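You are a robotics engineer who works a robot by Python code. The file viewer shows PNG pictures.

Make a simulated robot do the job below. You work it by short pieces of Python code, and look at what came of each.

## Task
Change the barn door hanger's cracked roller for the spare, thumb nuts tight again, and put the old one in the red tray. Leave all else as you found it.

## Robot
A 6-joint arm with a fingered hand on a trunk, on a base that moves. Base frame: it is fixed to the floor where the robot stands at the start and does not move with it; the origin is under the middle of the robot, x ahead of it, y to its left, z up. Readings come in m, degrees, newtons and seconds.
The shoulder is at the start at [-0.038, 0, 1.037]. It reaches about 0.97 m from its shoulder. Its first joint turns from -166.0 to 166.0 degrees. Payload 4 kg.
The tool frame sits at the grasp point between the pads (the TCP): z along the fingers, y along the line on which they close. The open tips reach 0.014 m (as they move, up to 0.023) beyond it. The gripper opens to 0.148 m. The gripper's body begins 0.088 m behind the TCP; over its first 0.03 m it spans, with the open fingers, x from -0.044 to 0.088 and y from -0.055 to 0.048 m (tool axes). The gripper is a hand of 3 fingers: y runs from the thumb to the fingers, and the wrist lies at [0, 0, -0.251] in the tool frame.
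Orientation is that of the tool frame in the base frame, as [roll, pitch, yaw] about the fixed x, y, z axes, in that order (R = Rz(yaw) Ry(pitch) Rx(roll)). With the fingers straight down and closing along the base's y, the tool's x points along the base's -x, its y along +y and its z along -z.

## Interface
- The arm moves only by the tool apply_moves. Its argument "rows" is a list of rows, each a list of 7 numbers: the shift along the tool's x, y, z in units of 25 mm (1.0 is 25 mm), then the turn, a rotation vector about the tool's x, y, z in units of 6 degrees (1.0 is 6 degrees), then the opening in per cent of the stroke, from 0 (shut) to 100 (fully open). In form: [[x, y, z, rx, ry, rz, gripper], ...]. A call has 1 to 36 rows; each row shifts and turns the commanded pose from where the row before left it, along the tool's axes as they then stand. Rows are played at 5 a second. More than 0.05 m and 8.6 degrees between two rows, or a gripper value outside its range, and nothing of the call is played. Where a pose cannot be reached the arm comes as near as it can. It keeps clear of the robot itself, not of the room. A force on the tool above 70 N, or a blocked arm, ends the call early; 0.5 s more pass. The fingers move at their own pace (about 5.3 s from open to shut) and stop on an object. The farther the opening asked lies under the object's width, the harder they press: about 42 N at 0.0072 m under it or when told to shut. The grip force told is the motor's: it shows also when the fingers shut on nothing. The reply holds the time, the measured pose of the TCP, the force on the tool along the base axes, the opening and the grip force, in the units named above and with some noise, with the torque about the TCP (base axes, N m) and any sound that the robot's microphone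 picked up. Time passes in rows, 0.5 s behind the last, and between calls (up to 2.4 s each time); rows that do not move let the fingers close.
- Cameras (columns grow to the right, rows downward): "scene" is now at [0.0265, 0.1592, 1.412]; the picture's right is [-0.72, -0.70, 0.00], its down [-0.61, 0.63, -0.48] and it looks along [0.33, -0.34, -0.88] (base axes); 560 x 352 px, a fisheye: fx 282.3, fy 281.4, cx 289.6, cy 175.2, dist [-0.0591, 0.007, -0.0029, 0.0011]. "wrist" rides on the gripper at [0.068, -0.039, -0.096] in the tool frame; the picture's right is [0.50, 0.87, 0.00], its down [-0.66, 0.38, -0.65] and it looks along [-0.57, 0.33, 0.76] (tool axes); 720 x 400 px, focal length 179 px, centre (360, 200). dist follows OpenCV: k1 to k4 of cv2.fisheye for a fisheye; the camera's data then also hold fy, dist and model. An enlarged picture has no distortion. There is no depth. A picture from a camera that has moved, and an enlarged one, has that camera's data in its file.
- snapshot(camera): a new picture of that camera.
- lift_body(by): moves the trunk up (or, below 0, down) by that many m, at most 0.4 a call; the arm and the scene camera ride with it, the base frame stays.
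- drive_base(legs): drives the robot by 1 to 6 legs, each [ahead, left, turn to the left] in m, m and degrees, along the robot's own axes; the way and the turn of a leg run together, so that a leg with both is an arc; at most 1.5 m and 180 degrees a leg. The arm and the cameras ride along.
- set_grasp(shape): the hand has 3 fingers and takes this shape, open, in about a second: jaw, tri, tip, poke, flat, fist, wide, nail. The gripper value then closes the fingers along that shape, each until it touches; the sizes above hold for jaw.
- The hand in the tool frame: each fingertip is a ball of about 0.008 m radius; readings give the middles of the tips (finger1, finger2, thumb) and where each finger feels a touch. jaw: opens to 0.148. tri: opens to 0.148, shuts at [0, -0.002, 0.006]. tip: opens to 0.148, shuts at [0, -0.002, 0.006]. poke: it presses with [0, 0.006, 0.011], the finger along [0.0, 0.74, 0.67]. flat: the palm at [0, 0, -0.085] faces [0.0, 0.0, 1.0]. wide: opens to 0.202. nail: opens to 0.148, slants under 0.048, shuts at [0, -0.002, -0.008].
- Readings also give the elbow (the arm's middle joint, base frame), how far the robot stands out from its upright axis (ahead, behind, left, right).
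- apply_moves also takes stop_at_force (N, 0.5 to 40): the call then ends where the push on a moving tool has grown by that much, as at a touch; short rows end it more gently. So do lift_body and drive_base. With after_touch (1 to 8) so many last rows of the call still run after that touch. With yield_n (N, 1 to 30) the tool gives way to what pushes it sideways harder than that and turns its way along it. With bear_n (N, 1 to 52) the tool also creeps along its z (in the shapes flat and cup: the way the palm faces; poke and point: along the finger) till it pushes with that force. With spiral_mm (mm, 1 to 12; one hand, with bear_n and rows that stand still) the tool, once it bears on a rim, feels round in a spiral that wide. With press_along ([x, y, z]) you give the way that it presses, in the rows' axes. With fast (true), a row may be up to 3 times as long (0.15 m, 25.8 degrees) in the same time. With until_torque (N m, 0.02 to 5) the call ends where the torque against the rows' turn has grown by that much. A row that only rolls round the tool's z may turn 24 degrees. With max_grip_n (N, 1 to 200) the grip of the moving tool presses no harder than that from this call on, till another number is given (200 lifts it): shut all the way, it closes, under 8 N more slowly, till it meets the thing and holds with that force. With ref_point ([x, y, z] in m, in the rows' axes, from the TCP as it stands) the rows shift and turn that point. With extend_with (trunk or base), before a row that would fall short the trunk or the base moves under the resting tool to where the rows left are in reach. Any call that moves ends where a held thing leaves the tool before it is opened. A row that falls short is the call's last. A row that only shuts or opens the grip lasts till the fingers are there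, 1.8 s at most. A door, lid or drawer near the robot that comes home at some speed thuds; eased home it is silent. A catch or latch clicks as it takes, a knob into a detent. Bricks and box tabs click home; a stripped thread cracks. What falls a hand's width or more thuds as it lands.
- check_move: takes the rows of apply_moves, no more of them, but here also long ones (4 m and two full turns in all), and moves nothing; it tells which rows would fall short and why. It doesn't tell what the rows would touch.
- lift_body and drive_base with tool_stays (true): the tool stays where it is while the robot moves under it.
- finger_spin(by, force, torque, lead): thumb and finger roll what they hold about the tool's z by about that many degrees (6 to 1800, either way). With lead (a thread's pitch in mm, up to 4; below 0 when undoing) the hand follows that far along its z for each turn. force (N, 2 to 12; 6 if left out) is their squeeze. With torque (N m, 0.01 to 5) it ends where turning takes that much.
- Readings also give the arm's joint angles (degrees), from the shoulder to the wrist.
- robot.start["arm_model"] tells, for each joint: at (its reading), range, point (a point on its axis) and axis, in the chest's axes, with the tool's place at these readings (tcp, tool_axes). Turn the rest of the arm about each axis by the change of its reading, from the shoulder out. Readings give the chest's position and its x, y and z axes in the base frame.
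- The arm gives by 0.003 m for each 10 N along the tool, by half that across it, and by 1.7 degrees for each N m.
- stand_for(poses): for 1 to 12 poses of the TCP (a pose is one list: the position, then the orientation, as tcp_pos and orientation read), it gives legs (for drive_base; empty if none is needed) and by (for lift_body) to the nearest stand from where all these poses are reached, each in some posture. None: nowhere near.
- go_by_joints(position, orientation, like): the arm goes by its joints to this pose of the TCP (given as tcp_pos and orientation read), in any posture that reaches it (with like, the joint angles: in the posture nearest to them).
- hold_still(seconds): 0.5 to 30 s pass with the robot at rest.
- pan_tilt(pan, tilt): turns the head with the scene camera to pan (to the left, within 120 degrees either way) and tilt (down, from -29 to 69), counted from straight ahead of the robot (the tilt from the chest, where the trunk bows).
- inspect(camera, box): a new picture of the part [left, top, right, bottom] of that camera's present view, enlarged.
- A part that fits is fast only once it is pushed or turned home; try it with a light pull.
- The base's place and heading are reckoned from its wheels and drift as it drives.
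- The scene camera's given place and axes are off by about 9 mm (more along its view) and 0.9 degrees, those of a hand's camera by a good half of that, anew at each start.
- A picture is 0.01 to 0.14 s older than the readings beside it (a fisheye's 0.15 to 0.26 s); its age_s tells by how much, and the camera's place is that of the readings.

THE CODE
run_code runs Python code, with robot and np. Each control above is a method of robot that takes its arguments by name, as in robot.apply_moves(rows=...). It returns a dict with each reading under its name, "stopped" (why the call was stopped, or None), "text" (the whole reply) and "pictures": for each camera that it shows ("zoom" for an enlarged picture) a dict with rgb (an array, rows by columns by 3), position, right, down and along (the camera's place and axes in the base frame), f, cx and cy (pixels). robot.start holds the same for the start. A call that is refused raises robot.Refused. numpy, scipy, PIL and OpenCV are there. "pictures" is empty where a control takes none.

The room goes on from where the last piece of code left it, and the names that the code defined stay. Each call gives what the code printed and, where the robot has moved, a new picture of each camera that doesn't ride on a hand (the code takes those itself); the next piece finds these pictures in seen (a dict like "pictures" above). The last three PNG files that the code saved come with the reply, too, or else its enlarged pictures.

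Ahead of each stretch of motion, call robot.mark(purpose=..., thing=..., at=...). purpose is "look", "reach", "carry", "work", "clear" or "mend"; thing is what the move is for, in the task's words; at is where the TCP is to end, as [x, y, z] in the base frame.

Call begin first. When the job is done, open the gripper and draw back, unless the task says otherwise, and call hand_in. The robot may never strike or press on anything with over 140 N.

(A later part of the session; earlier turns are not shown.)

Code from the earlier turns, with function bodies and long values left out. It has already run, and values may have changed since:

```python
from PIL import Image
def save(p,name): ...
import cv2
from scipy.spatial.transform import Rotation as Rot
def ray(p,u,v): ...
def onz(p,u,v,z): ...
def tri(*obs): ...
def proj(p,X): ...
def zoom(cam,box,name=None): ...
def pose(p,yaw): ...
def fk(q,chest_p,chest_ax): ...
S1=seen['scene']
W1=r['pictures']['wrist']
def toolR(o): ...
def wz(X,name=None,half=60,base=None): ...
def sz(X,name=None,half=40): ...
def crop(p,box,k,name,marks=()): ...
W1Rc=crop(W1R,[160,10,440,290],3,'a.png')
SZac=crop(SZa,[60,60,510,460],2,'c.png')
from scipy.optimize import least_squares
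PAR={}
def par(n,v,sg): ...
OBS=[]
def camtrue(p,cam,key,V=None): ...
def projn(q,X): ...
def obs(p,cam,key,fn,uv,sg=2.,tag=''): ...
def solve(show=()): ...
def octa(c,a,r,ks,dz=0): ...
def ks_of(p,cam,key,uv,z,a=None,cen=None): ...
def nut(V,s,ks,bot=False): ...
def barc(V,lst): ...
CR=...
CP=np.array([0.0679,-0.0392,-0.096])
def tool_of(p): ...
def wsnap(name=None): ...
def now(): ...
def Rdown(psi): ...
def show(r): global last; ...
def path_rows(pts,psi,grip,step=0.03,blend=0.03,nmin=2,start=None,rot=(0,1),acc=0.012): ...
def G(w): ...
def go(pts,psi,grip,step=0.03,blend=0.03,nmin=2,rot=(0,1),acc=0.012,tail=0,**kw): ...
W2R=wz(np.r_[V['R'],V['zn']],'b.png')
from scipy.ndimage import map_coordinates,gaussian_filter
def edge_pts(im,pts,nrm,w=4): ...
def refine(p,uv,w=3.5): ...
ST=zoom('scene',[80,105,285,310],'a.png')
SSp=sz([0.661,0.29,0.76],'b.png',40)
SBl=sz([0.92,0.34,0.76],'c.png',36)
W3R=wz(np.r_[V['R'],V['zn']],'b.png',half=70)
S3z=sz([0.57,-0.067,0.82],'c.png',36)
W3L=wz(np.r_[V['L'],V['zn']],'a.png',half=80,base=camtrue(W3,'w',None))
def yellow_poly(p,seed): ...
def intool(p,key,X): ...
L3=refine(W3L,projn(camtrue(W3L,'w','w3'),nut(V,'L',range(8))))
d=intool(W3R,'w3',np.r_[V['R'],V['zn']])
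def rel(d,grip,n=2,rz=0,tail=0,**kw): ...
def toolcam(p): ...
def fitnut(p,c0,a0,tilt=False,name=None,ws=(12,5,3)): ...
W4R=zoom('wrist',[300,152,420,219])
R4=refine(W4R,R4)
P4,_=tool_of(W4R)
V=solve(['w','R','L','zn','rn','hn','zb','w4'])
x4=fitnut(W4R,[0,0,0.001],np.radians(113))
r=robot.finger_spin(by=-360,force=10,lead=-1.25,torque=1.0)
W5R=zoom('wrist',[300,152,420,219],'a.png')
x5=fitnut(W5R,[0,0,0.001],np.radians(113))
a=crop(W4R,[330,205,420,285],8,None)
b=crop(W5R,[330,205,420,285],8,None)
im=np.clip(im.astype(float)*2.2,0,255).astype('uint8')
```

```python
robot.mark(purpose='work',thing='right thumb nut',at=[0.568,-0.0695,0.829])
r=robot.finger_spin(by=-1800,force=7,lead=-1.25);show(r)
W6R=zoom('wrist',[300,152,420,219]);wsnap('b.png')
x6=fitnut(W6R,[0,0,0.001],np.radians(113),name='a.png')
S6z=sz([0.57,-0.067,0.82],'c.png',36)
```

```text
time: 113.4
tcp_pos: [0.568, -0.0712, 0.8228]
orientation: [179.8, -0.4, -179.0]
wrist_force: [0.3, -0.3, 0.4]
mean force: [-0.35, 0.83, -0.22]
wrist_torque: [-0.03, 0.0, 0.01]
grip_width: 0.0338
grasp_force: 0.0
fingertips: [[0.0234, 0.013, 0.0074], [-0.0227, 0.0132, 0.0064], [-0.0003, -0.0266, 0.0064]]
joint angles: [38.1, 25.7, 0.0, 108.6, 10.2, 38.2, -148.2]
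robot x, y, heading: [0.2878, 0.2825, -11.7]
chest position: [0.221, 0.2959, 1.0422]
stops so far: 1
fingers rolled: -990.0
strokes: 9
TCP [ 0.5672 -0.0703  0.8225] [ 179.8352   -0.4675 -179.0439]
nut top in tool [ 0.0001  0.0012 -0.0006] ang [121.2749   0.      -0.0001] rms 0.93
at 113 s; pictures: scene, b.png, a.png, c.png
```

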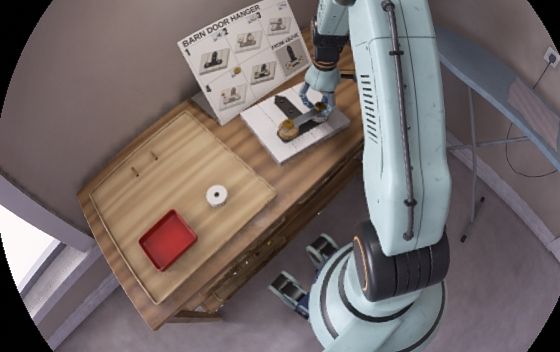

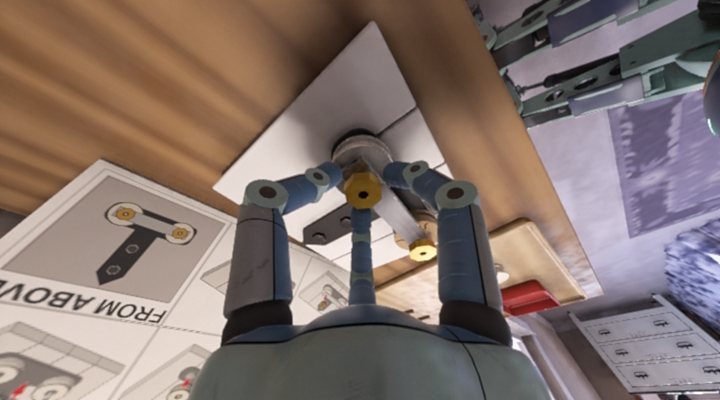

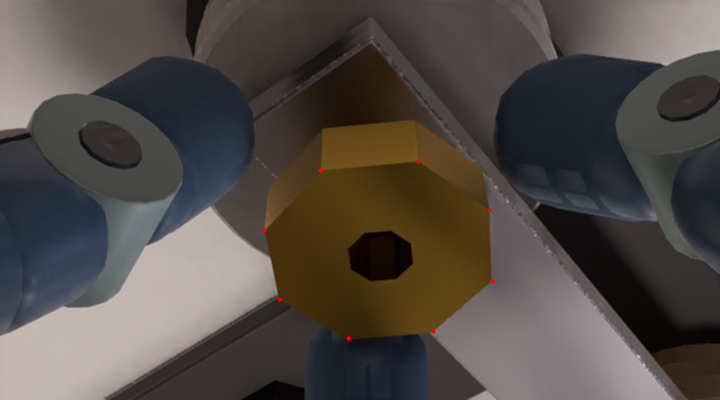

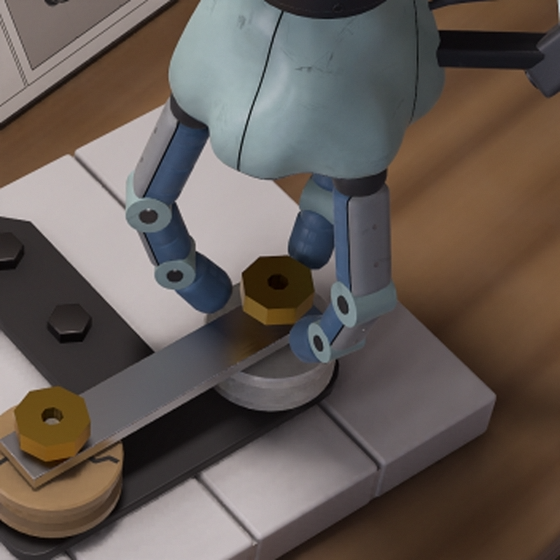

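```python
print(r['stopped'],list(r.keys()))
x6=fitnut(W6R,x6[:3],np.radians(135),tilt=False,name='a.png')
def fitnutW(p,cam,key,c0,a0,fixxy=False,ws=(5,3,2),name=None):
    q=camtrue(p,cam,key);rn=PAR['rn'][0][0];best=None
    for a in (np.radians([0,11,22,34]) if a0 is None else [a0]):
        x=np.r_[c0,a];mod=lambda x:octa(x[:3],x[3],rn,range(8))
        for w in ws:
            uv=refine(p,projn(q,mod(x)),w)
            rr=least_squares(lambda x:np.r_[(projn(q,mod(x))-uv).ravel(),(x[:2]-c0[:2])*(3e3 if fixxy else 0)],x,loss='soft_l1',f_scale=.7,x_scale=[.001]*3+[.05]);x=rr.x
        if best is None or rr.cost<best[0]: best=(rr.cost,x)
    print('nut top',best[1][:3],np.degrees(best[1][3]).round(1),'cost',round(best[0],2));return best[1]
fitnutW(S3z,'s','s1',np.r_[V['R'],.8195],None,True);fitnutW(S6z,'s','s1',np.r_[V['R'],.824],None,True)
fitnutW(S3z,'s','s1',np.r_[V['L'],.8195],None,True);fitnutW(S6z,'s','s1',np.r_[V['L'],.8195],None,True)
print(projn(camtrue(W6R,'w',None),barc(V,['Rnt','Rnb'])))
```

```text
None ['stopped', 'text', 'time', 'tcp_pos', 'orientation', 'wrist_force', 'mean force', 'wrist_torque', 'grip_width', 'grasp_force', 'shape', 'fingertips', 'joint angles', 'elbow', 'trunk travel left (down, up)', 'robot x, y, heading', 'stands out', 'chest position', 'chest axes', 'head pan, tilt', 'stops so far', 'fingers rolled', 'strokes', 'pictures']
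nut top in tool [ 0.      0.0013 -0.0005] ang [121.4453   0.      -0.0001] rms 0.5
nut top [ 0.5677 -0.0696  0.8196] 23.1 cost 0.2
nut top [ 0.5677 -0.0696  0.8242] 14.1 cost 0.42
nut top [0.6079 0.0308 0.8196] 22.5 cost 0.78
nut top [0.6078 0.0308 0.8195] 22.5 cost 0.41
[[367.0076  44.8773]
 [366.3151  21.6034]]
at 113 s; pictures: a.png
```

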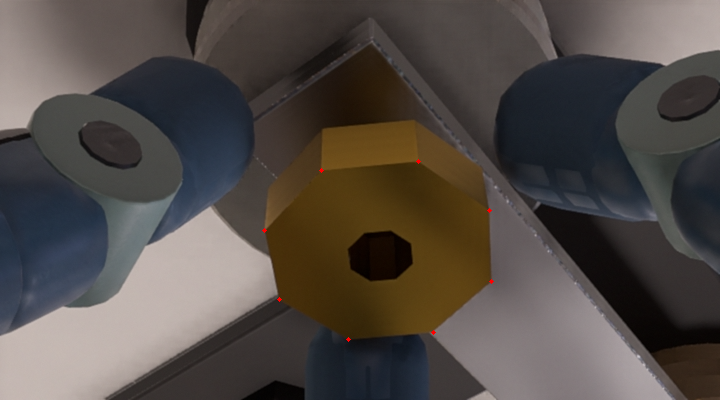

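```python
r=rel([0,0.0008,-0.002],G(.0338),n=1)
r=robot.finger_spin(by=-1440,force=7,lead=-1.25);show(r)
W7R=zoom('wrist',[300,152,420,219],'a.png');wsnap('b.png')
S7z=sz([0.57,-0.067,0.82],'c.png',36)
```

```text
time: 114.0
tcp_pos: [0.5666, -0.0694, 0.8236]
orientation: [179.8, -0.4, -179.0]
wrist_force: [-0.2, -1.3, 0.3]
wrist_torque: [0.01, -0.02, -0.02]
grip_width: 0.0327
grasp_force: 0.0
fingertips: [[0.0214, 0.0116, 0.007], [-0.0215, 0.0126, 0.0062], [0.0002, -0.0245, 0.006]]
joint angles: [38.1, 25.5, 0.0, 108.8, 10.2, 38.2, -148.2]
joints allow a turn about the tool's z of: [320.0, -20.0]
robot x, y, heading: [0.2878, 0.2825, -11.7]
chest position: [0.2209, 0.2959, 1.0422]
stops so far: 1
TCP [ 0.5664 -0.0687  0.8252] [ 179.7358   -0.4484 -178.9768]
time: 128.0
tcp_pos: [0.5667, -0.0688, 0.8282]
orientation: [179.9, -0.5, -179.0]
wrist_force: [-0.4, 0.7, -0.6]
wrist_torque: [-0.03, 0.01, -0.07]
grip_width: 0.022
grasp_force: 5.2
fingertips: [[0.0177, 0.0112, 0.0069], [-0.018, 0.0106, 0.0056], [0.0001, -0.0205, 0.0055]]
touch: [[0.0127, 0.0088, 0.0063], [-0.0112, 0.0071, 0.0059], [-0.0021, -0.0142, 0.0054]]
joint angles: [38.0, 25.0, 0.0, 108.8, 10.0, 38.6, -148.0]
robot x, y, heading: [0.2878, 0.2825, -11.7]
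chest position: [0.221, 0.2958, 1.0422]
stops so far: 1
fingers rolled: -180.0
strokes: 2
stopped: it has come off its thread and is still held
TCP [ 0.5672 -0.0686  0.8279] [ 179.8354   -0.4144 -178.9448]
at 128 s; pictures: scene, a.png, b.png, c.png
```

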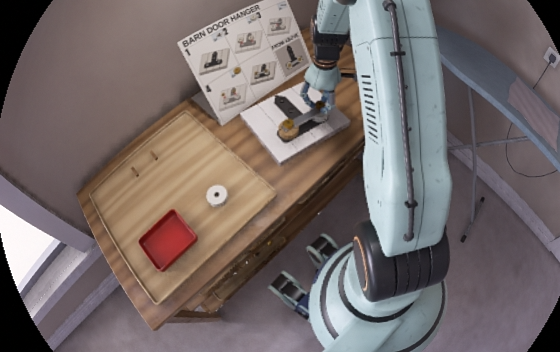

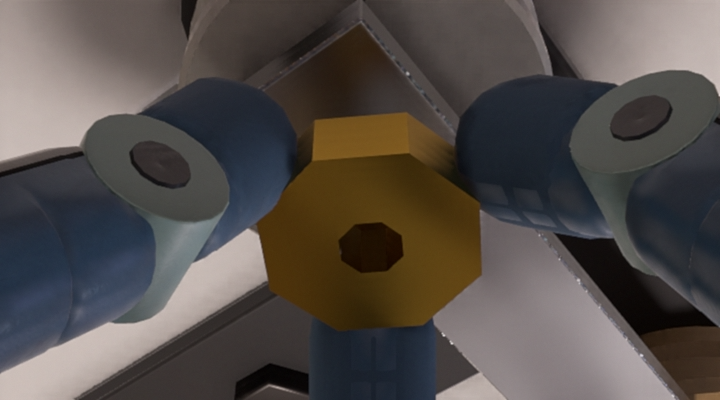

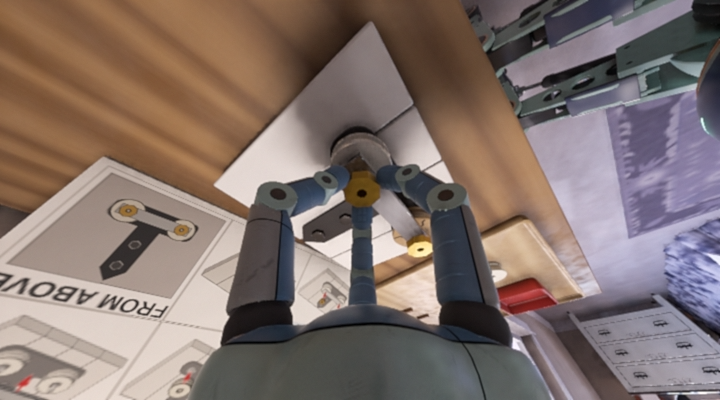

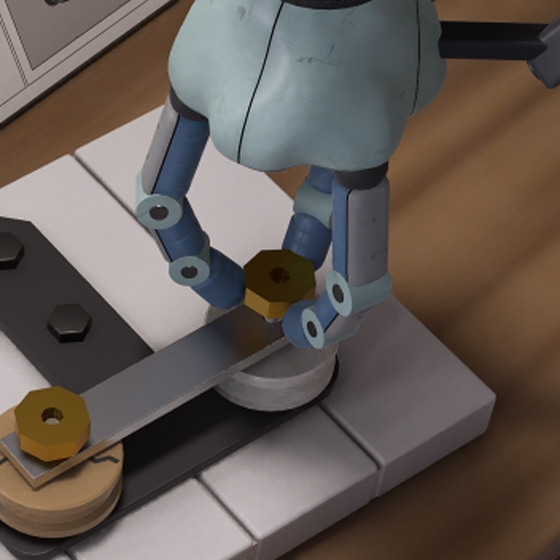

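```python
x7=fitnut(W7R,[0,0,.001],np.radians(121.5),tilt=True)
q=camtrue(ST,'s','s1')
print('tray',[onz(q,*uv,.766) for uv in [(366,57),(549,212),(276,468),(111,226)]])
print('red',[onz(q,*uv,.78) for uv in [(342,246),(393,300),(298,384),(250,320)]])
print('sheet foot',onz(q,445,88,.75),onz(q,376,31,.75))
q=camtrue(SSp,'s','s1');print('spare',onz(q,297,263,.773),[np.linalg.norm(onz(q,228,272,.773)-onz(q,368,256,.773))])
q=camtrue(SBl,'s','s1');print('blocks',[onz(q,*uv,.768) for uv in [(351,198),(334,208),(374,252),(392,241),(210,294),(192,305),(233,352),(252,340)]])
q=camtrue(S1,'s','s1');q2=camtrue(W1,'w','w1');print('sheet top right',tri((q,305,-8),(q2,127,348)))
for p,psi in [((.70,.195,.772),150),((.92,.34,.775),79),((.92,.34,.83),79),((.71,.47,.78),100)]:
    print(robot.check_move(rows=path_rows([p],psi,0))['text'])
```

```text
nut top in tool [-0.0003  0.0001  0.0008] ang [122.1194  -0.1397  -0.4422] rms 1.57
tray [array([0.9411, 0.1215, 0.766 ]), array([0.5326, 0.192 , 0.766 ]), array([0.6116, 0.6087, 0.766 ]), array([1.0202, 0.5314, 0.766 ])]
red [array([0.728 , 0.3839, 0.78  ]), array([0.624 , 0.4014, 0.78  ]), array([0.6493, 0.5332, 0.78  ]), array([0.7529, 0.5135, 0.78  ])]
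sheet foot [0.8023 0.0931 0.75  ] [0.9829 0.0605 0.75  ]
spare [0.6571 0.2875 0.773 ] [np.float64(0.05422839640377633)]
blocks [array([0.9277, 0.2908, 0.768 ]), array([0.9303, 0.2996, 0.768 ]), array([0.8941, 0.307 , 0.768 ]), array([0.8915, 0.2977, 0.768 ]), array([0.9426, 0.3668, 0.768 ]), array([0.945 , 0.3756, 0.768 ]), array([0.9082, 0.3824, 0.768 ]), array([0.9057, 0.3731, 0.768 ])]
sheet top right (array([ 0.7647, -0.2933,  1.0306]), [0.014642167700789986, 0.01464216770079025])
every row is in reach
fingertips at the last pose, as now bent (base frame): [[0.689, 0.213, 0.766], [0.719, 0.194, 0.767], [0.689, 0.177, 0.767]]
every row is in reach
fingertips at the last pose, as now bent (base frame): [[0.933, 0.355, 0.769], [0.925, 0.321, 0.77], [0.899, 0.344, 0.77]]
every row is in reach
fingertips at the last pose, as now bent (base frame): [[0.933, 0.355, 0.824], [0.926, 0.321, 0.825], [0.899, 0.344, 0.825]]
every row is in reach
fingertips at the last pose, as now bent (base frame): [[0.717, 0.489, 0.774], [0.722, 0.454, 0.775], [0.689, 0.466, 0.775]]
at 128 s; pictures: scene
```

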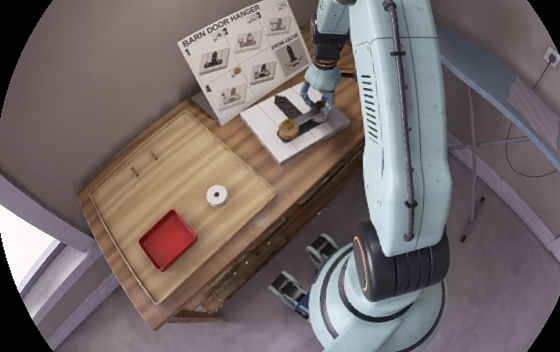

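```python
A=np.array([0.72,0.225]);B=np.array([0.757,0.30])
robot.mark(purpose='carry',thing='right thumb nut',at=[0.72,0.225,0.771])
P,_=now()
r=go([(P[0],P[1],0.875),(A[0],A[1],0.875),(A[0],A[1],0.788)],136,0,blend=0.03,rot=(.2,.9),max_grip_n=8)
W8=wsnap('b.png');W8R=zoom('wrist',[300,152,420,219],'a.png')
S8z=sz([0.585,-0.02,0.81],'c.png',36)
```

```text
18 rows
time: 132.0
tcp_pos: [0.7197, 0.2218, 0.7901]
orientation: [179.9, 0.0, 136.1]
wrist_force: [0.5, -0.3, -0.8]
wrist_torque: [-0.02, -0.02, -0.02]
grip_width: 0.023
grasp_force: 5.6
fingertips: [[0.0168, 0.0087, 0.0057], [-0.0166, 0.0103, 0.0046], [-0.0003, -0.0223, 0.0075]]
touch: [[0.0119, 0.0045, 0.0068], [-0.0121, 0.0068, 0.0056], [-0.0002, -0.016, 0.0058]]
joint angles: [-3.4, 26.9, 0.0, 110.5, -1.0, 32.0, -53.4]
joints allow a turn about the tool's z of: [220.0, -120.0]
robot x, y, heading: [0.2878, 0.2825, -11.7]
chest position: [0.221, 0.2959, 1.0422]
stops so far: 1
TCP [0.7201 0.222  0.7888] [179.8715   0.0952 136.1483]
at 132 s; pictures: scene, b.png, a.png, c.png
```

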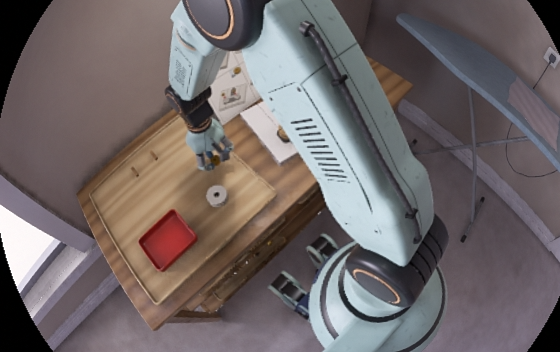

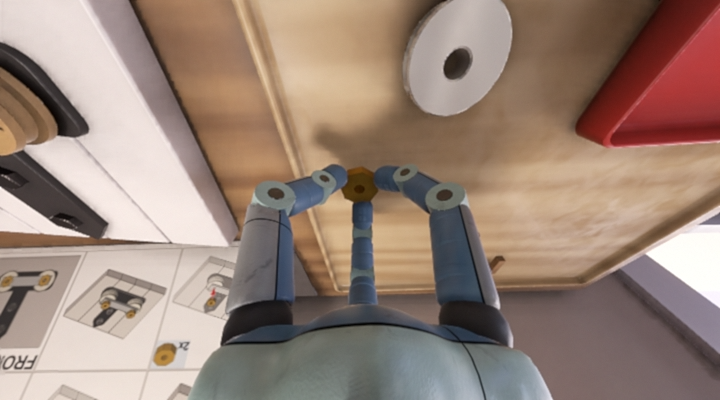

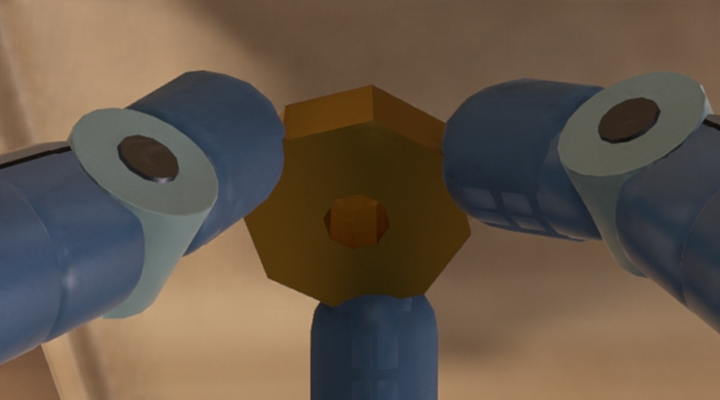

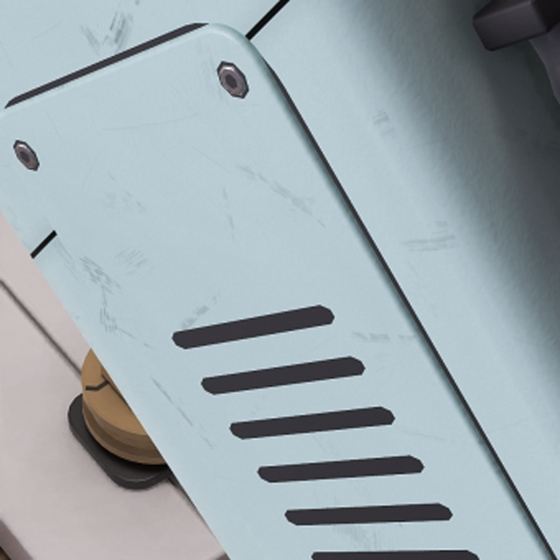

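```python
x8=fitnut(W8R,[0,-.002,.003],np.radians(110),tilt=True,name='a.png')
W8sp=zoom('wrist',[345,0,570,125],'c.png')
r=rel([0,0,0.026],0,n=13,stop_at_force=2.5)
W9R=zoom('wrist',[300,152,420,219])
x9=fitnut(W9R,x8[:3],x8[3],tilt=True,name='b.png')
```

```text
nut top in tool [-0.0005 -0.0019  0.0051] ang [112.842   -1.6936  -3.1909] rms 2.51
time: 134.9
tcp_pos: [0.7199, 0.224, 0.7633]
orientation: [179.9, 0.0, 136.1]
wrist_force: [0.2, 0.7, 0.5]
wrist_torque: [0.0, 0.01, 0.01]
grip_width: 0.0231
grasp_force: 5.4
fingertips: [[0.0159, 0.0091, 0.0052], [-0.0166, 0.0103, 0.0046], [-0.0003, -0.0223, 0.0075]]
touch: [[0.012, 0.0051, 0.006], [-0.0114, 0.0052, 0.0048], [0.0001, -0.0162, 0.0055]]
joint angles: [-3.6, 29.9, 0.0, 110.5, -1.2, 29.1, -53.1]
joints allow a turn about the tool's z of: [220.0, -120.0]
robot x, y, heading: [0.2878, 0.2825, -11.7]
chest position: [0.2209, 0.2959, 1.0422]
stops so far: 1
TCP [0.7201 0.2246 0.7629] [179.9043  -0.0086 136.0835]
nut top in tool [-0.0004 -0.0019  0.0047] ang [113.341   -0.8158  -2.0735] rms 1.43
at 135 s; pictures: scene, a.png, c.png, b.png
```

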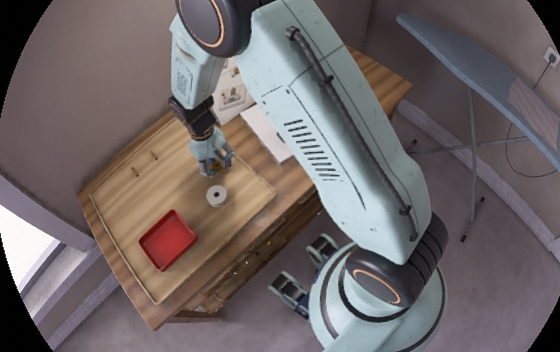

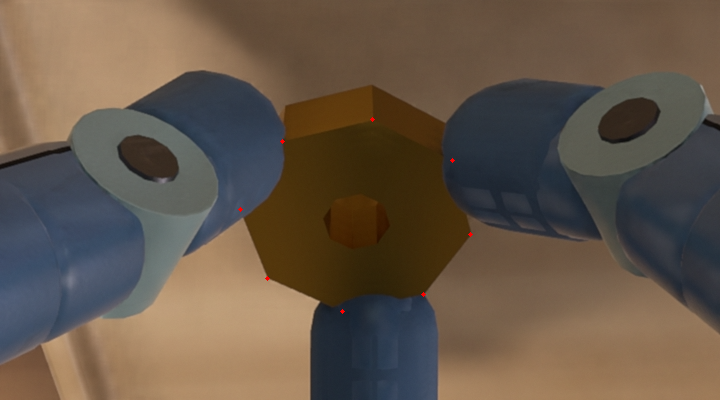

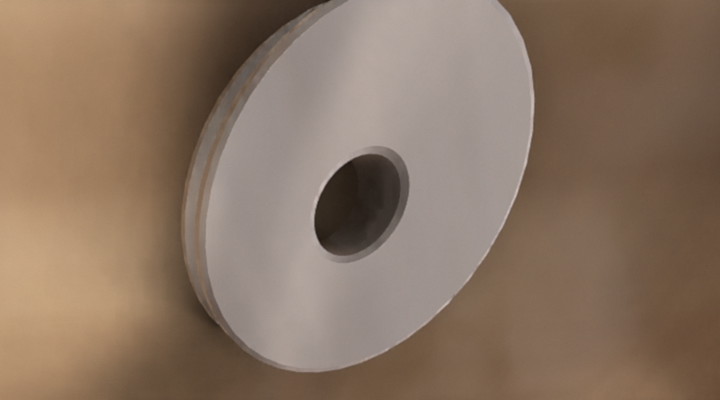

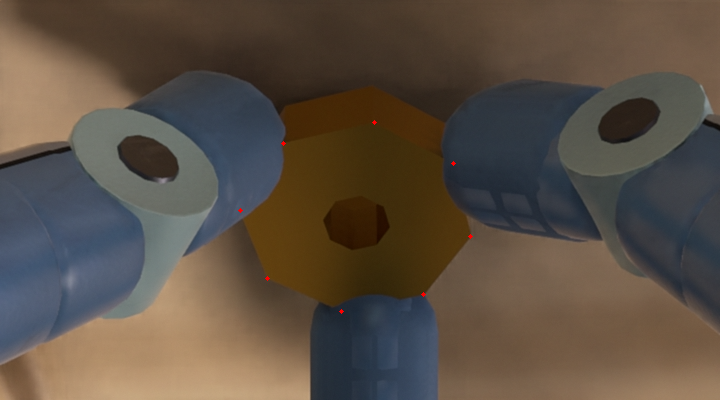

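```python
def circ(c,r,t): return np.c_[c[0]+r*np.cos(t),c[1]+r*np.sin(t),np.full(len(t),c[2])]
def circ_edges(p,q,c,r,t,w):
    im=gaussian_filter(p['rgb'].astype(float),(.7,.7,0));uv=projn(q,circ(c,r,t));tg=projn(q,circ(c,r,t+.01))-uv;tg/=np.linalg.norm(tg,axis=1)[:,None];nn=np.c_[-tg[:,1],tg[:,0]]
    H,Wd=im.shape[:2];ok=(uv[:,0]>w+2)&(uv[:,0]<Wd-w-2)&(uv[:,1]>w+2)&(uv[:,1]<H-w-2)
    e,st=edge_pts(im,uv[ok],nn[ok],w);return e
def planepts(q,e,z):
    d=q['along']+((e[:,0]-q['cx'])/q['f'])[:,None]*q['right']+((e[:,1]-q['cy'])/q['f'])[:,None]*q['down']
    return q['position']+d*((z-q['position'][2])/d[:,2])[:,None]
def draw(p,q,X,name,k=1):
    im=cv2.resize(p['rgb'],None,fx=k,fy=k,interpolation=cv2.INTER_CUBIC)
    for u in projn(q,X)*k: cv2.circle(im,(int(u[0]),int(u[1])),1,(255,0,0),-1)
    Image.fromarray(im).save(name)
qa=camtrue(W8sp,'w',None);qb=camtrue(SSp,'s','s1')
print(tri((qa,359,206),(qb,297,263)))
print('red corner',tri((camtrue(W8,'w',None),612,147),(camtrue(ST,'s','s1'),342,246)))
S9=sz([0.72,0.225,0.755],'a.png',36)
P9,R9=now();print(P9+R9@x9[:3],projn(camtrue(S9,'s','s1'),P9+R9@x9[:3]))
crop(SSp,[210,185,400,365],4,'b.png');
```

```text
(array([0.658 , 0.288 , 0.7735]), [0.0010898286771498158, 0.001089828677149649])
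red corner (array([0.7254, 0.3842, 0.7843]), [3.334210847183843e-05, 3.3342108471640565e-05])
[0.7191 0.223  0.7581] [[291.8383 279.6466]]
at 135 s; pictures: a.png, b.png
```

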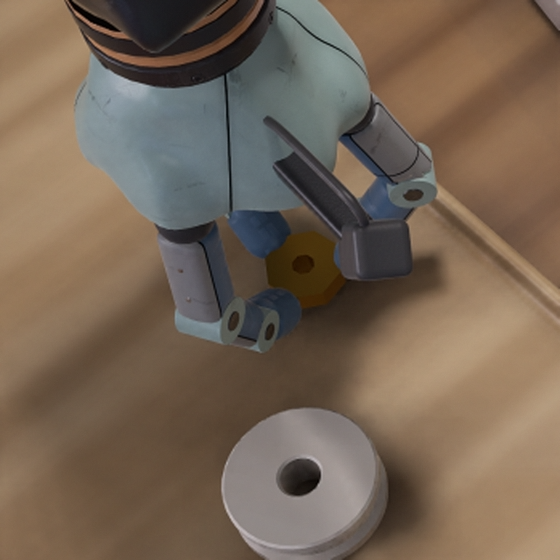

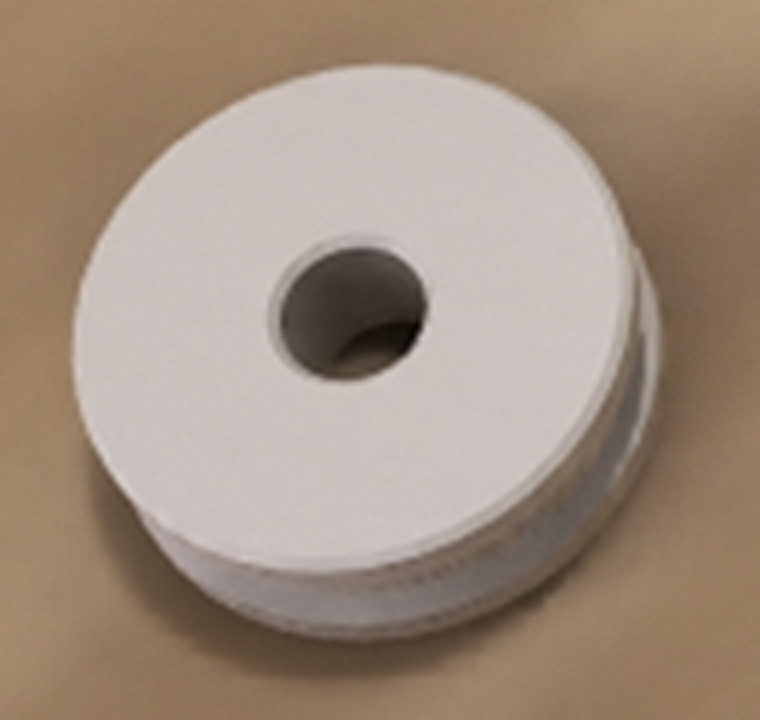

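```python
X9=P9+R9@x9[:3]
obs(S9,'s','s1',lambda V:X9[None],[(303,264)],3,'nut9')
# right roller top rim in W1Rc and W2R, spare rim in W8sp and SSp
par('rr',.027,.005);par('zr',.798,.01);par('sp',[.658,.288,.765],.03)
def obs_circ(p,cam,key,fn,e,sg,tag):
    if key not in PAR: par(key,[0]*6,[.0008]*3+[.0015]*3)
    p={k:v for k,v in p.items() if k!='rgb'};e=np.array(e,float)
    def f(V):
        c,r=fn(V);return (np.linalg.norm(planepts(camtrue(p,cam,key,V),e,c[2])[:,:2]-c[:2],axis=1)-r)/sg
    OBS.append((key+':'+tag,f))
obs_circ(W1Rc,'w','w1',lambda V:(np.r_[V['R'],V['zr']],V['rr'][0]),[(380,205),(250,232),(150,318),(108,450),(135,560),(500,228),(610,312),(668,450)],.0003,'roller')
obs_circ(W2R,'w','w2',lambda V:(np.r_[V['R'],V['zr']],V['rr'][0]),[(340,19),(250,45),(205,95),(193,160),(218,232),(260,273),(490,170),(470,232),(430,272)],.0003,'roller')
obs_circ(SZac,'s','s1',lambda V:(np.r_[V['R'],V['zr']],V['rr'][0]),[(541,255),(570,205),(826,270),(810,330),(760,373),(690,387),(630,376)],.0004,'roller')
obs_circ(W8sp,'w','w8',lambda V:(V['sp'],V['rr'][0]),[(206,250),(222,160),(265,80),(340,4),(505,10),(533,100),(515,195),(455,295),(380,354),(305,370),(240,340)],.0003,'spare')
SSpc=crop(SSp,[210,185,400,365],4,None)
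obs_circ(SSpc,'s','s1',lambda V:(V['sp'],V['rr'][0]),[(75,350),(130,195),(250,98),(385,66),(540,125),(616,280),(560,445),(440,540),(310,566),(150,512)],.0004,'spare')
V=solve(['w','s','R','L','zn','rn','zb','rr','zr','sp'])
q=camtrue(SSpc,'s','s1')
for h in(.014,.016,.018,.020): print(h,np.linalg.norm(planepts(q,np.array([(663,350),(630,480),(520,595),(370,640),(220,600)]),V['sp'][2]-h)[:,:2]-V['sp'][:2],axis=1))
q=camtrue(W8sp,'w','w8');print('hole',np.linalg.norm(planepts(q,np.array([(315,225),(340,256),(401,190),(372,153)]),V['sp'][2]-.001)[:,:2]-V['sp'][:2],axis=1),np.linalg.norm(planepts(q,np.array([(311,225),(340,263),(409,190),(378,146)]),V['sp'][2])[:,:2]-V['sp'][:2],axis=1))
```

```text
{'w1:R': 1.3, 'w1:L': 0.8, 's1:all': 1.0, 'w2:R': 0.4, 'w2:L': 0.6, 'w2:Rb': 0.8, 'w2:Lb': 0.6, 'none:tips': 0.7, 's1:tips': 1.1, 'w3:R': 0.3, 'w3:Rb': 1.0, 'w3:L': 0.3, 'w4:R': 0.3, 'touch4': 0.2, 's1:nut9': 0.7, 'w1:roller': 1.6, 'w2:roller': 1.1, 's1:roller': 1.1, 'w8:spare': 0.7, 's1:spare': 0.6}
w [-0.0019  0.0004 -0.011  -0.0047  0.0045 -0.0002] +- [0.0006 0.0005 0.0007 0.0018 0.0025 0.0026]
s [-0.002   0.0022  0.0005 -0.001   0.0022 -0.0072] +- [0.003  0.0035 0.0022 0.0046 0.0039 0.003 ]
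R [ 0.5678 -0.0687] +- [0.0007 0.0007]
L [0.6078 0.0332] +- [0.0006 0.0006]
zn [0.8192] +- [0.0007]
rn [0.0149] +- [0.]
zb [0.805] +- [0.0007]
rr [0.0271] +- [0.0001]
zr [0.7973] +- [0.0007]
sp [0.659  0.2928 0.7658] +- [0.0009 0.0009 0.0011]
0.014 [0.0288 0.0295 0.03   0.0295 0.0281]
0.016 [0.0285 0.0287 0.029  0.0287 0.0277]
0.018 [0.0281 0.028  0.0281 0.0278 0.0273]
0.02 [0.0278 0.0272 0.0271 0.027  0.0269]
hole [0.0074 0.0073 0.0072 0.0075] [0.0084 0.0082 0.0081 0.0085]
at 135 s; pictures: none, as the robot has not moved
```

```python
robot.mark(purpose='carry',thing='right thumb nut',at=[0.72,0.225,0.761])
r=rel([0,0,0.004],0,n=6,stop_at_force=2.0)
W9R=zoom('wrist',[300,152,420,219])
x9=fitnut(W9R,x8[:3],x8[3],tilt=True,name='b.png')
```

```text
time: 136.1
tcp_pos: [0.7198, 0.2243, 0.7631]
orientation: [179.9, 0.1, 136.2]
wrist_force: [0.0, 0.1, 0.7]
wrist_torque: [0.04, -0.01, -0.01]
grip_width: 0.0229
grasp_force: 8.3
fingertips: [[0.0159, 0.0091, 0.0052], [-0.0164, 0.0091, 0.0057], [-0.0001, -0.0212, 0.0067]]
touch: [[0.0115, 0.0052, 0.0062], [-0.0122, 0.0055, 0.0061], [-0.0001, -0.0157, 0.0064]]
joint angles: [-3.6, 29.9, 0.0, 110.5, -1.2, 29.0, -53.0]
joints allow a turn about the tool's z of: [220.0, -120.0]
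robot x, y, heading: [0.2878, 0.2825, -11.7]
chest position: [0.2209, 0.2959, 1.0421]
stops so far: 1
stopped in row 3: the force on the tool changed by as much as was asked; the commanded pose now lies on the row's line, as far along as the tool got
TCP [0.72   0.2249 0.7627] [179.9341   0.0092 136.1142]
nut top in tool [ 0.     -0.0023  0.0039] ang [112.8143  -0.42    -0.7618] rms 1.37
at 136 s; pictures: scene, b.png
```

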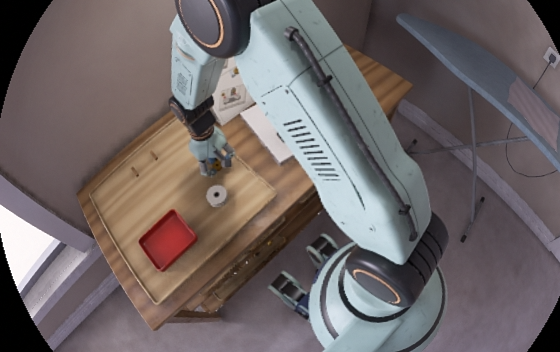

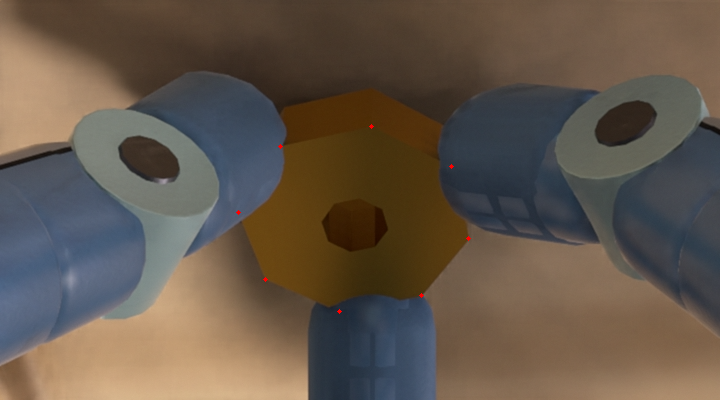

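```python
robot.mark(purpose='clear',thing='right thumb nut',at=[0.72,0.225,0.763])
r=rel([0,0,0],G(.044),n=1)
W10=zoom('wrist',[300,152,420,219]);x10=fitnut(W10,x9[:3],x9[3],name='a.png')
P,R=now();NA=P+R@x10[:3];aNA=Rot.from_matrix(R).as_euler('xyz',degrees=True)[2]-np.degrees(x10[3]);print('nut A',NA,aNA)
robot.mark(purpose='reach',thing='left thumb nut',at=[0.6078,0.0325,0.821])
r=go([(P[0],P[1],0.875),(0.6078,0.0325,0.875),(0.6078,0.0325,0.838)],91,G(.044),rot=(.1,.8))
W11=zoom('wrist',[300,140,420,207]);P,R=now()
x11=fitnut(W11,R.T@(np.r_[V['L'],V['zn']]-P),np.radians(112.6),name='b.png',ws=(18,10,5,3))
S11=sz([0.585,-0.02,0.81],'c.png',36)
```

```text
time: 137.2
tcp_pos: [0.7195, 0.2231, 0.7636]
orientation: [179.9, 0.0, 136.1]
wrist_force: [1.1, 0.7, -0.3]
mean force: [0.25, -0.04, 0.76]
wrist_torque: [0.01, 0.0, 0.04]
grip_width: 0.0435
grasp_force: 0.0
fingertips: [[0.0266, 0.0148, 0.0061], [-0.0258, 0.0147, 0.0063], [0.0003, -0.0302, 0.0061]]
joint angles: [-3.6, 30.0, 0.0, 110.5, -1.2, 28.9, -53.1]
joints allow a turn about the tool's z of: [220.0, -120.0]
robot x, y, heading: [0.2878, 0.2825, -11.7]
chest position: [0.221, 0.2959, 1.0422]
stops so far: 1
TCP [0.7197 0.2248 0.7624] [179.9293   0.0438 136.0851]
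nut top in tool [ 0.0001 -0.0022  0.0031] ang [112.9588   0.      -0.    ] rms 0.16
nut A [0.7182 0.2233 0.7593] 23.126347394813322
14 rows
time: 140.4
tcp_pos: [0.6056, 0.0338, 0.8388]
orientation: [-179.9, 0.2, 91.0]
wrist_force: [-0.5, 0.2, -0.4]
wrist_torque: [-0.03, 0.02, -0.01]
grip_width: 0.0441
grasp_force: 0.0
fingertips: [[0.0266, 0.0148, 0.0061], [-0.0258, 0.0147, 0.0063], [0.0003, -0.0302, 0.0061]]
joint angles: [25.2, 18.3, 0.0, 117.2, 7.6, 35.2, -43.5]
joints allow a turn about the tool's z of: [210.0, -130.0]
robot x, y, heading: [0.2878, 0.2825, -11.7]
chest position: [0.2209, 0.2959, 1.0422]
stops so far: 1
TCP [0.6057 0.0329 0.8381] [-179.9033    0.1459   91.0816]
nut top in tool [0.0001 0.0015 0.0193] ang [112.6471   0.       0.    ] rms 0.5
at 140 s; pictures: scene, a.png, b.png, c.png
```

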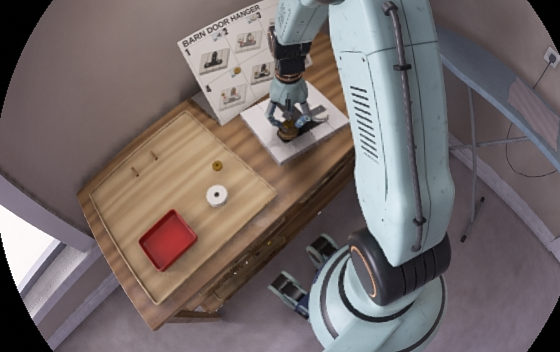

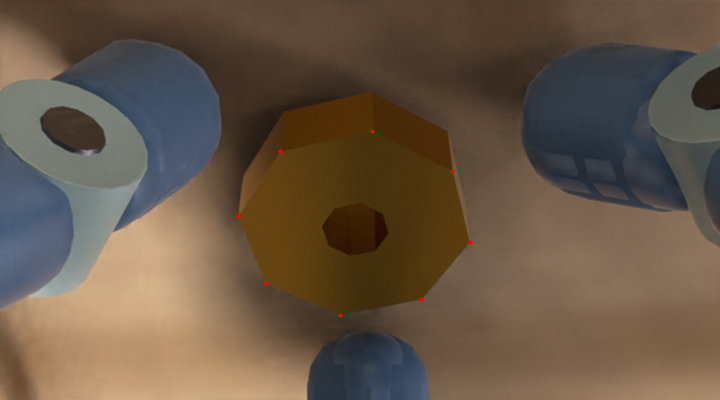

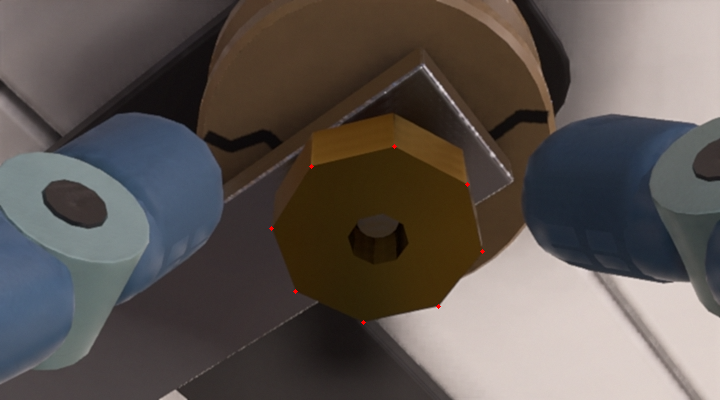

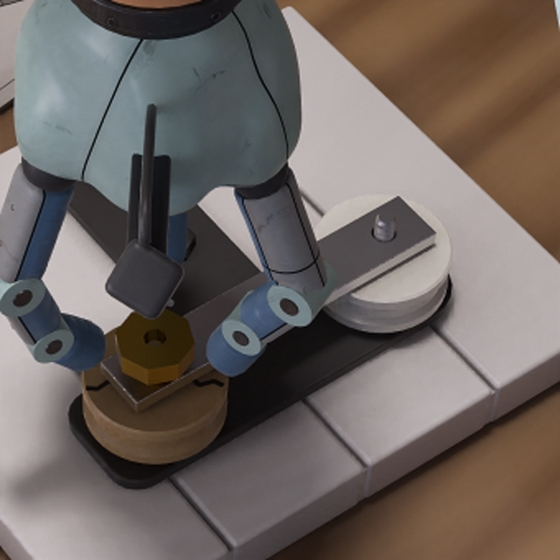

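```python
r=rel(x11[:3]-np.array([0,0,0.0017]),G(.037),n=4)
W12=zoom('wrist',[300,152,420,219]);x12=fitnut(W12,[0,0,.0017],x11[3],name='a.png')
if np.linalg.norm(x12[:2])<.0015 and 'touch' not in r:
    robot.mark(purpose='work',thing='left thumb nut',at=[0.6078,0.0325,0.826])
    r=robot.finger_spin(by=-1800,force=10,lead=-1.25,torque=1.0);show(r)
    W13=zoom('wrist',[300,152,420,219],'b.png');S13=sz([0.585,-0.02,0.81],'c.png',36)
```

```text
time: 141.5
tcp_pos: [0.6078, 0.033, 0.8202]
orientation: [-179.9, 0.2, 91.0]
wrist_force: [1.1, 0.5, -0.5]
wrist_torque: [-0.04, 0.01, -0.01]
grip_width: 0.0364
grasp_force: 0.1
fingertips: [[0.0232, 0.0127, 0.0051], [-0.0226, 0.0135, 0.006], [-0.0002, -0.0283, 0.0059]]
joint angles: [24.8, 20.6, 0.0, 117.0, 7.9, 33.1, -43.6]
joints allow a turn about the tool's z of: [210.0, -130.0]
robot x, y, heading: [0.2878, 0.2825, -11.7]
chest position: [0.2211, 0.2958, 1.0422]
stops so far: 1
TCP [0.6097 0.0329 0.8209] [-179.9157    0.1908   91.0457]
nut top in tool [ 0.0004 -0.0013  0.002 ] ang [112.6634   0.       0.    ] rms 0.24
time: 206.6
tcp_pos: [0.6085, 0.0328, 0.8235]
orientation: [179.7, 0.3, -159.4]
wrist_force: [0.3, -0.4, 0.0]
mean force: [-0.52, 0.65, -0.16]
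wrist_torque: [0.01, 0.01, 0.0]
grip_width: 0.0336
grasp_force: 0.1
fingertips: [[0.0212, 0.0119, 0.0054], [-0.0212, 0.0132, 0.006], [0.0001, -0.0234, 0.0067]]
joint angles: [25.3, 20.3, 0.0, 116.9, 8.8, 33.7, -154.3]
robot x, y, heading: [0.2878, 0.2825, -11.7]
chest position: [0.221, 0.2959, 1.0422]
stops so far: 1
fingers rolled: -1010.0
strokes: 7
TCP [0.6076 0.0331 0.8245] [ 179.653     0.29   -159.4875]
at 207 s; pictures: scene, a.png, b.png, c.png
```

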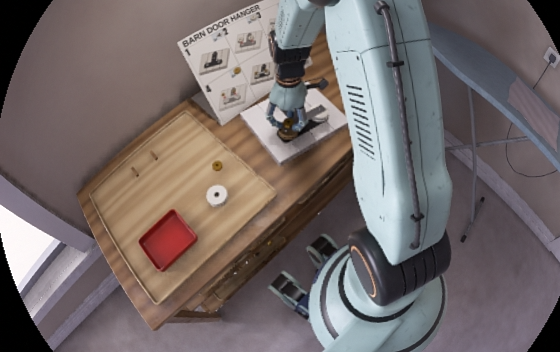

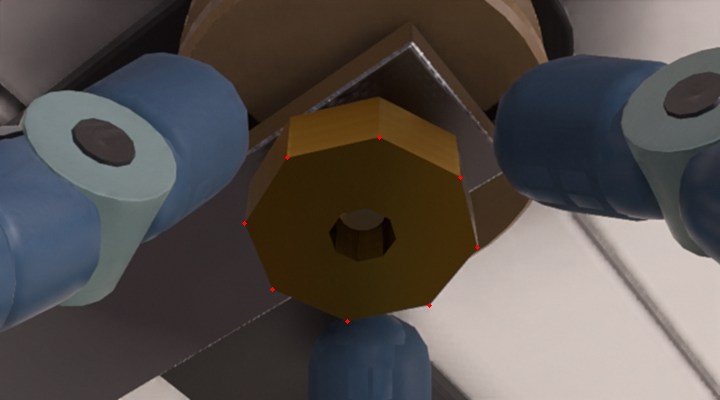

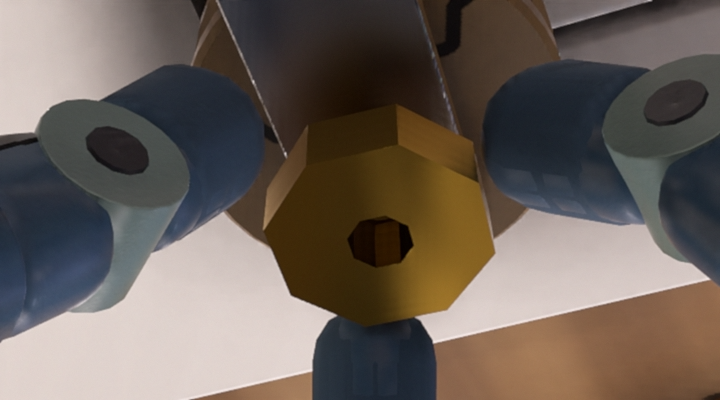

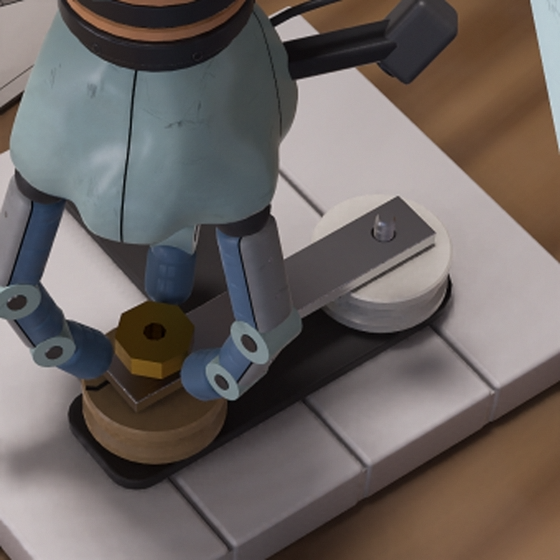

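```python
x13=fitnut(W13,[0,0,.0017],x11[3])
r=robot.finger_spin(by=-1050,force=9,lead=-1.25);show(r)
W14=zoom('wrist',[300,152,420,219],'b.png');S14=sz([0.585,-0.02,0.81],'c.png',36)
crop(S14,[345,185,445,265],8,'a.png');
```

```text
nut top in tool [0.0009 0.0011 0.0018] ang [111.9878   0.       0.0001] rms 1.17
time: 242.5
tcp_pos: [0.6071, 0.0339, 0.8297]
orientation: [179.4, 0.1, -169.3]
wrist_force: [-0.8, -0.6, -0.3]
wrist_torque: [-0.01, 0.01, -0.02]
grip_width: 0.0256
grasp_force: 8.7
fingertips: [[0.0175, 0.0096, 0.006], [-0.0176, 0.0097, 0.0065], [-0.0005, -0.0198, 0.0053]]
touch: [[0.0144, 0.0065, 0.006], [-0.0128, 0.0049, 0.0064], [0.0004, -0.0148, 0.0052]]
joint angles: [25.2, 19.5, 0.0, 116.9, 8.7, 34.7, -144.2]
robot x, y, heading: [0.2878, 0.2825, -11.7]
chest position: [0.221, 0.2959, 1.0422]
stops so far: 1
fingers rolled: -530.0
strokes: 4
stopped: it has come off its thread and is still held
TCP [0.6081 0.0334 0.8304] [ 179.424     0.0977 -169.2648]
at 243 s; pictures: scene, b.png, c.png, a.png
```

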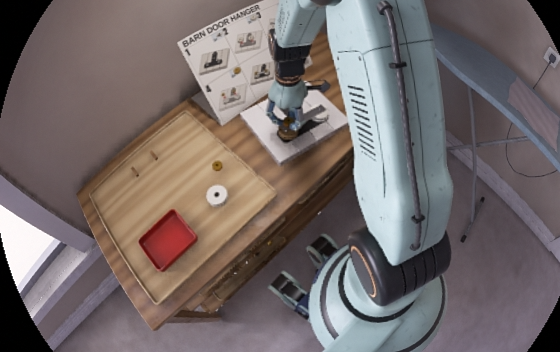

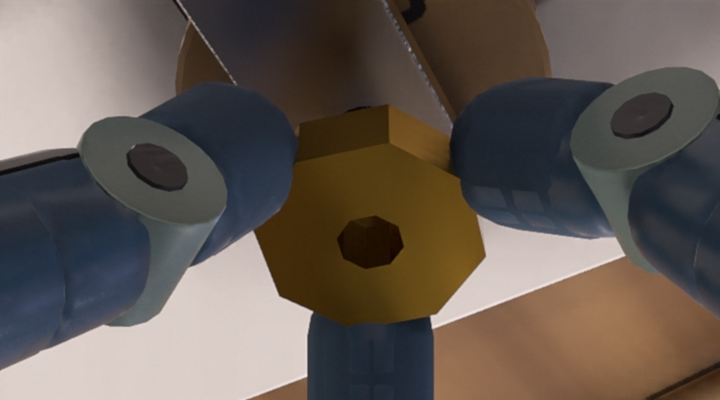

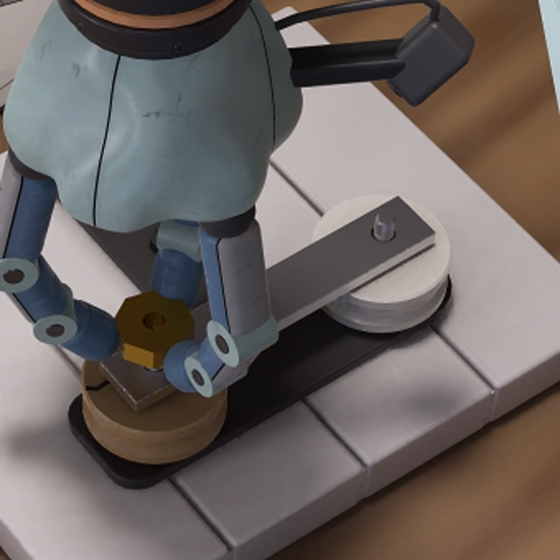

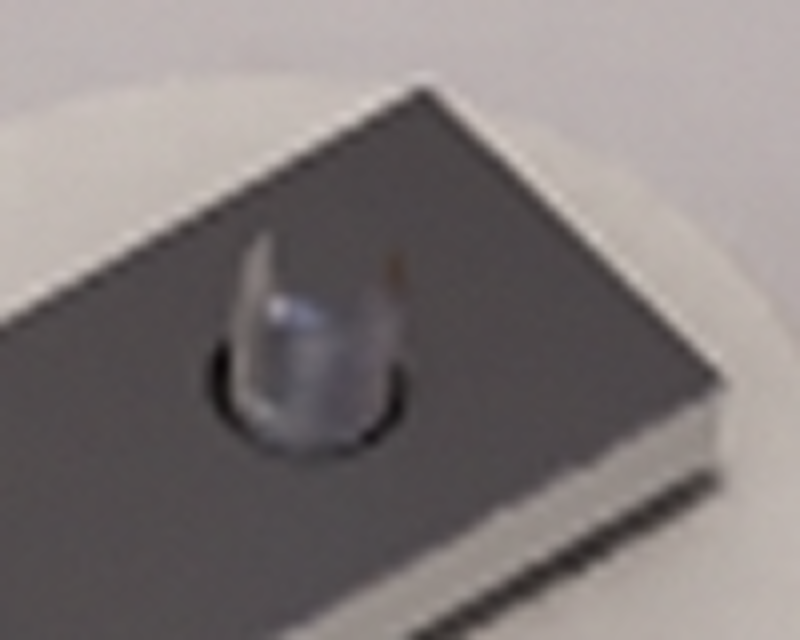

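```python
x14=fitnut(W14,[0,0,.0017],x11[3],tilt=True)
robot.mark(purpose='carry',thing='left thumb nut',at=[B[0],B[1],0.762])
def lift_go(pre,pts,psi,grip,step=0.03,blend=0.03,rot=(.2,.9),acc=0.01,**kw):
    P,R=now();rows=[[float(x) for x in np.r_[R.T@np.array([0,0,h])/.025,0,0,0,grip]] for h in pre]
    P=P+[0,0,sum(pre)]
    rows+=path_rows([(P[0],P[1],pts[0])]+list(pts[1:]),psi,grip,step,blend,start=(P,R),rot=rot,acc=acc)
    r=robot.apply_moves(rows=rows,**kw);print(len(rows),'rows');show(r);return r
r=lift_go([.001,.002,.003],[0.865,(B[0],B[1],0.865),(B[0],B[1],0.775)],136,0,max_grip_n=10)
W15=zoom('wrist',[300,152,420,219]);x15=fitnut(W15,x14[:3],x14[3],tilt=True,name='a.png');W15f=wsnap('b.png')
```

```text
nut top in tool [-0.0008  0.0006  0.0033] ang [114.1442   0.7132  -2.969 ] rms 2.78
20 rows
time: 247.0
tcp_pos: [0.7559, 0.3011, 0.7726]
orientation: [179.8, 0.1, 136.1]
wrist_force: [-0.2, 0.6, -0.6]
wrist_torque: [0.0, 0.01, -0.01]
grip_width: 0.0265
grasp_force: 9.5
fingertips: [[0.0169, 0.0099, 0.0044], [-0.0172, 0.0083, 0.0059], [-0.0005, -0.0198, 0.0053]]
touch: [[0.0127, 0.0067, 0.0047], [-0.0129, 0.0061, 0.0062], [0.0005, -0.0143, 0.005]]
joint angles: [-13.0, 32.0, 0.0, 103.6, -3.9, 34.1, -41.6]
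joints allow a turn about the tool's z of: [210.0, -130.0]
robot x, y, heading: [0.2878, 0.2825, -11.7]
chest position: [0.221, 0.2958, 1.0422]
stops so far: 1
TCP [0.7577 0.3021 0.773 ] [179.7338   0.0075 136.1247]
nut top in tool [-0.0034  0.0015  0.0068] ang [115.2952   4.3864  -5.5059] rms 3.69
at 247 s; pictures: scene, a.png, b.png
```

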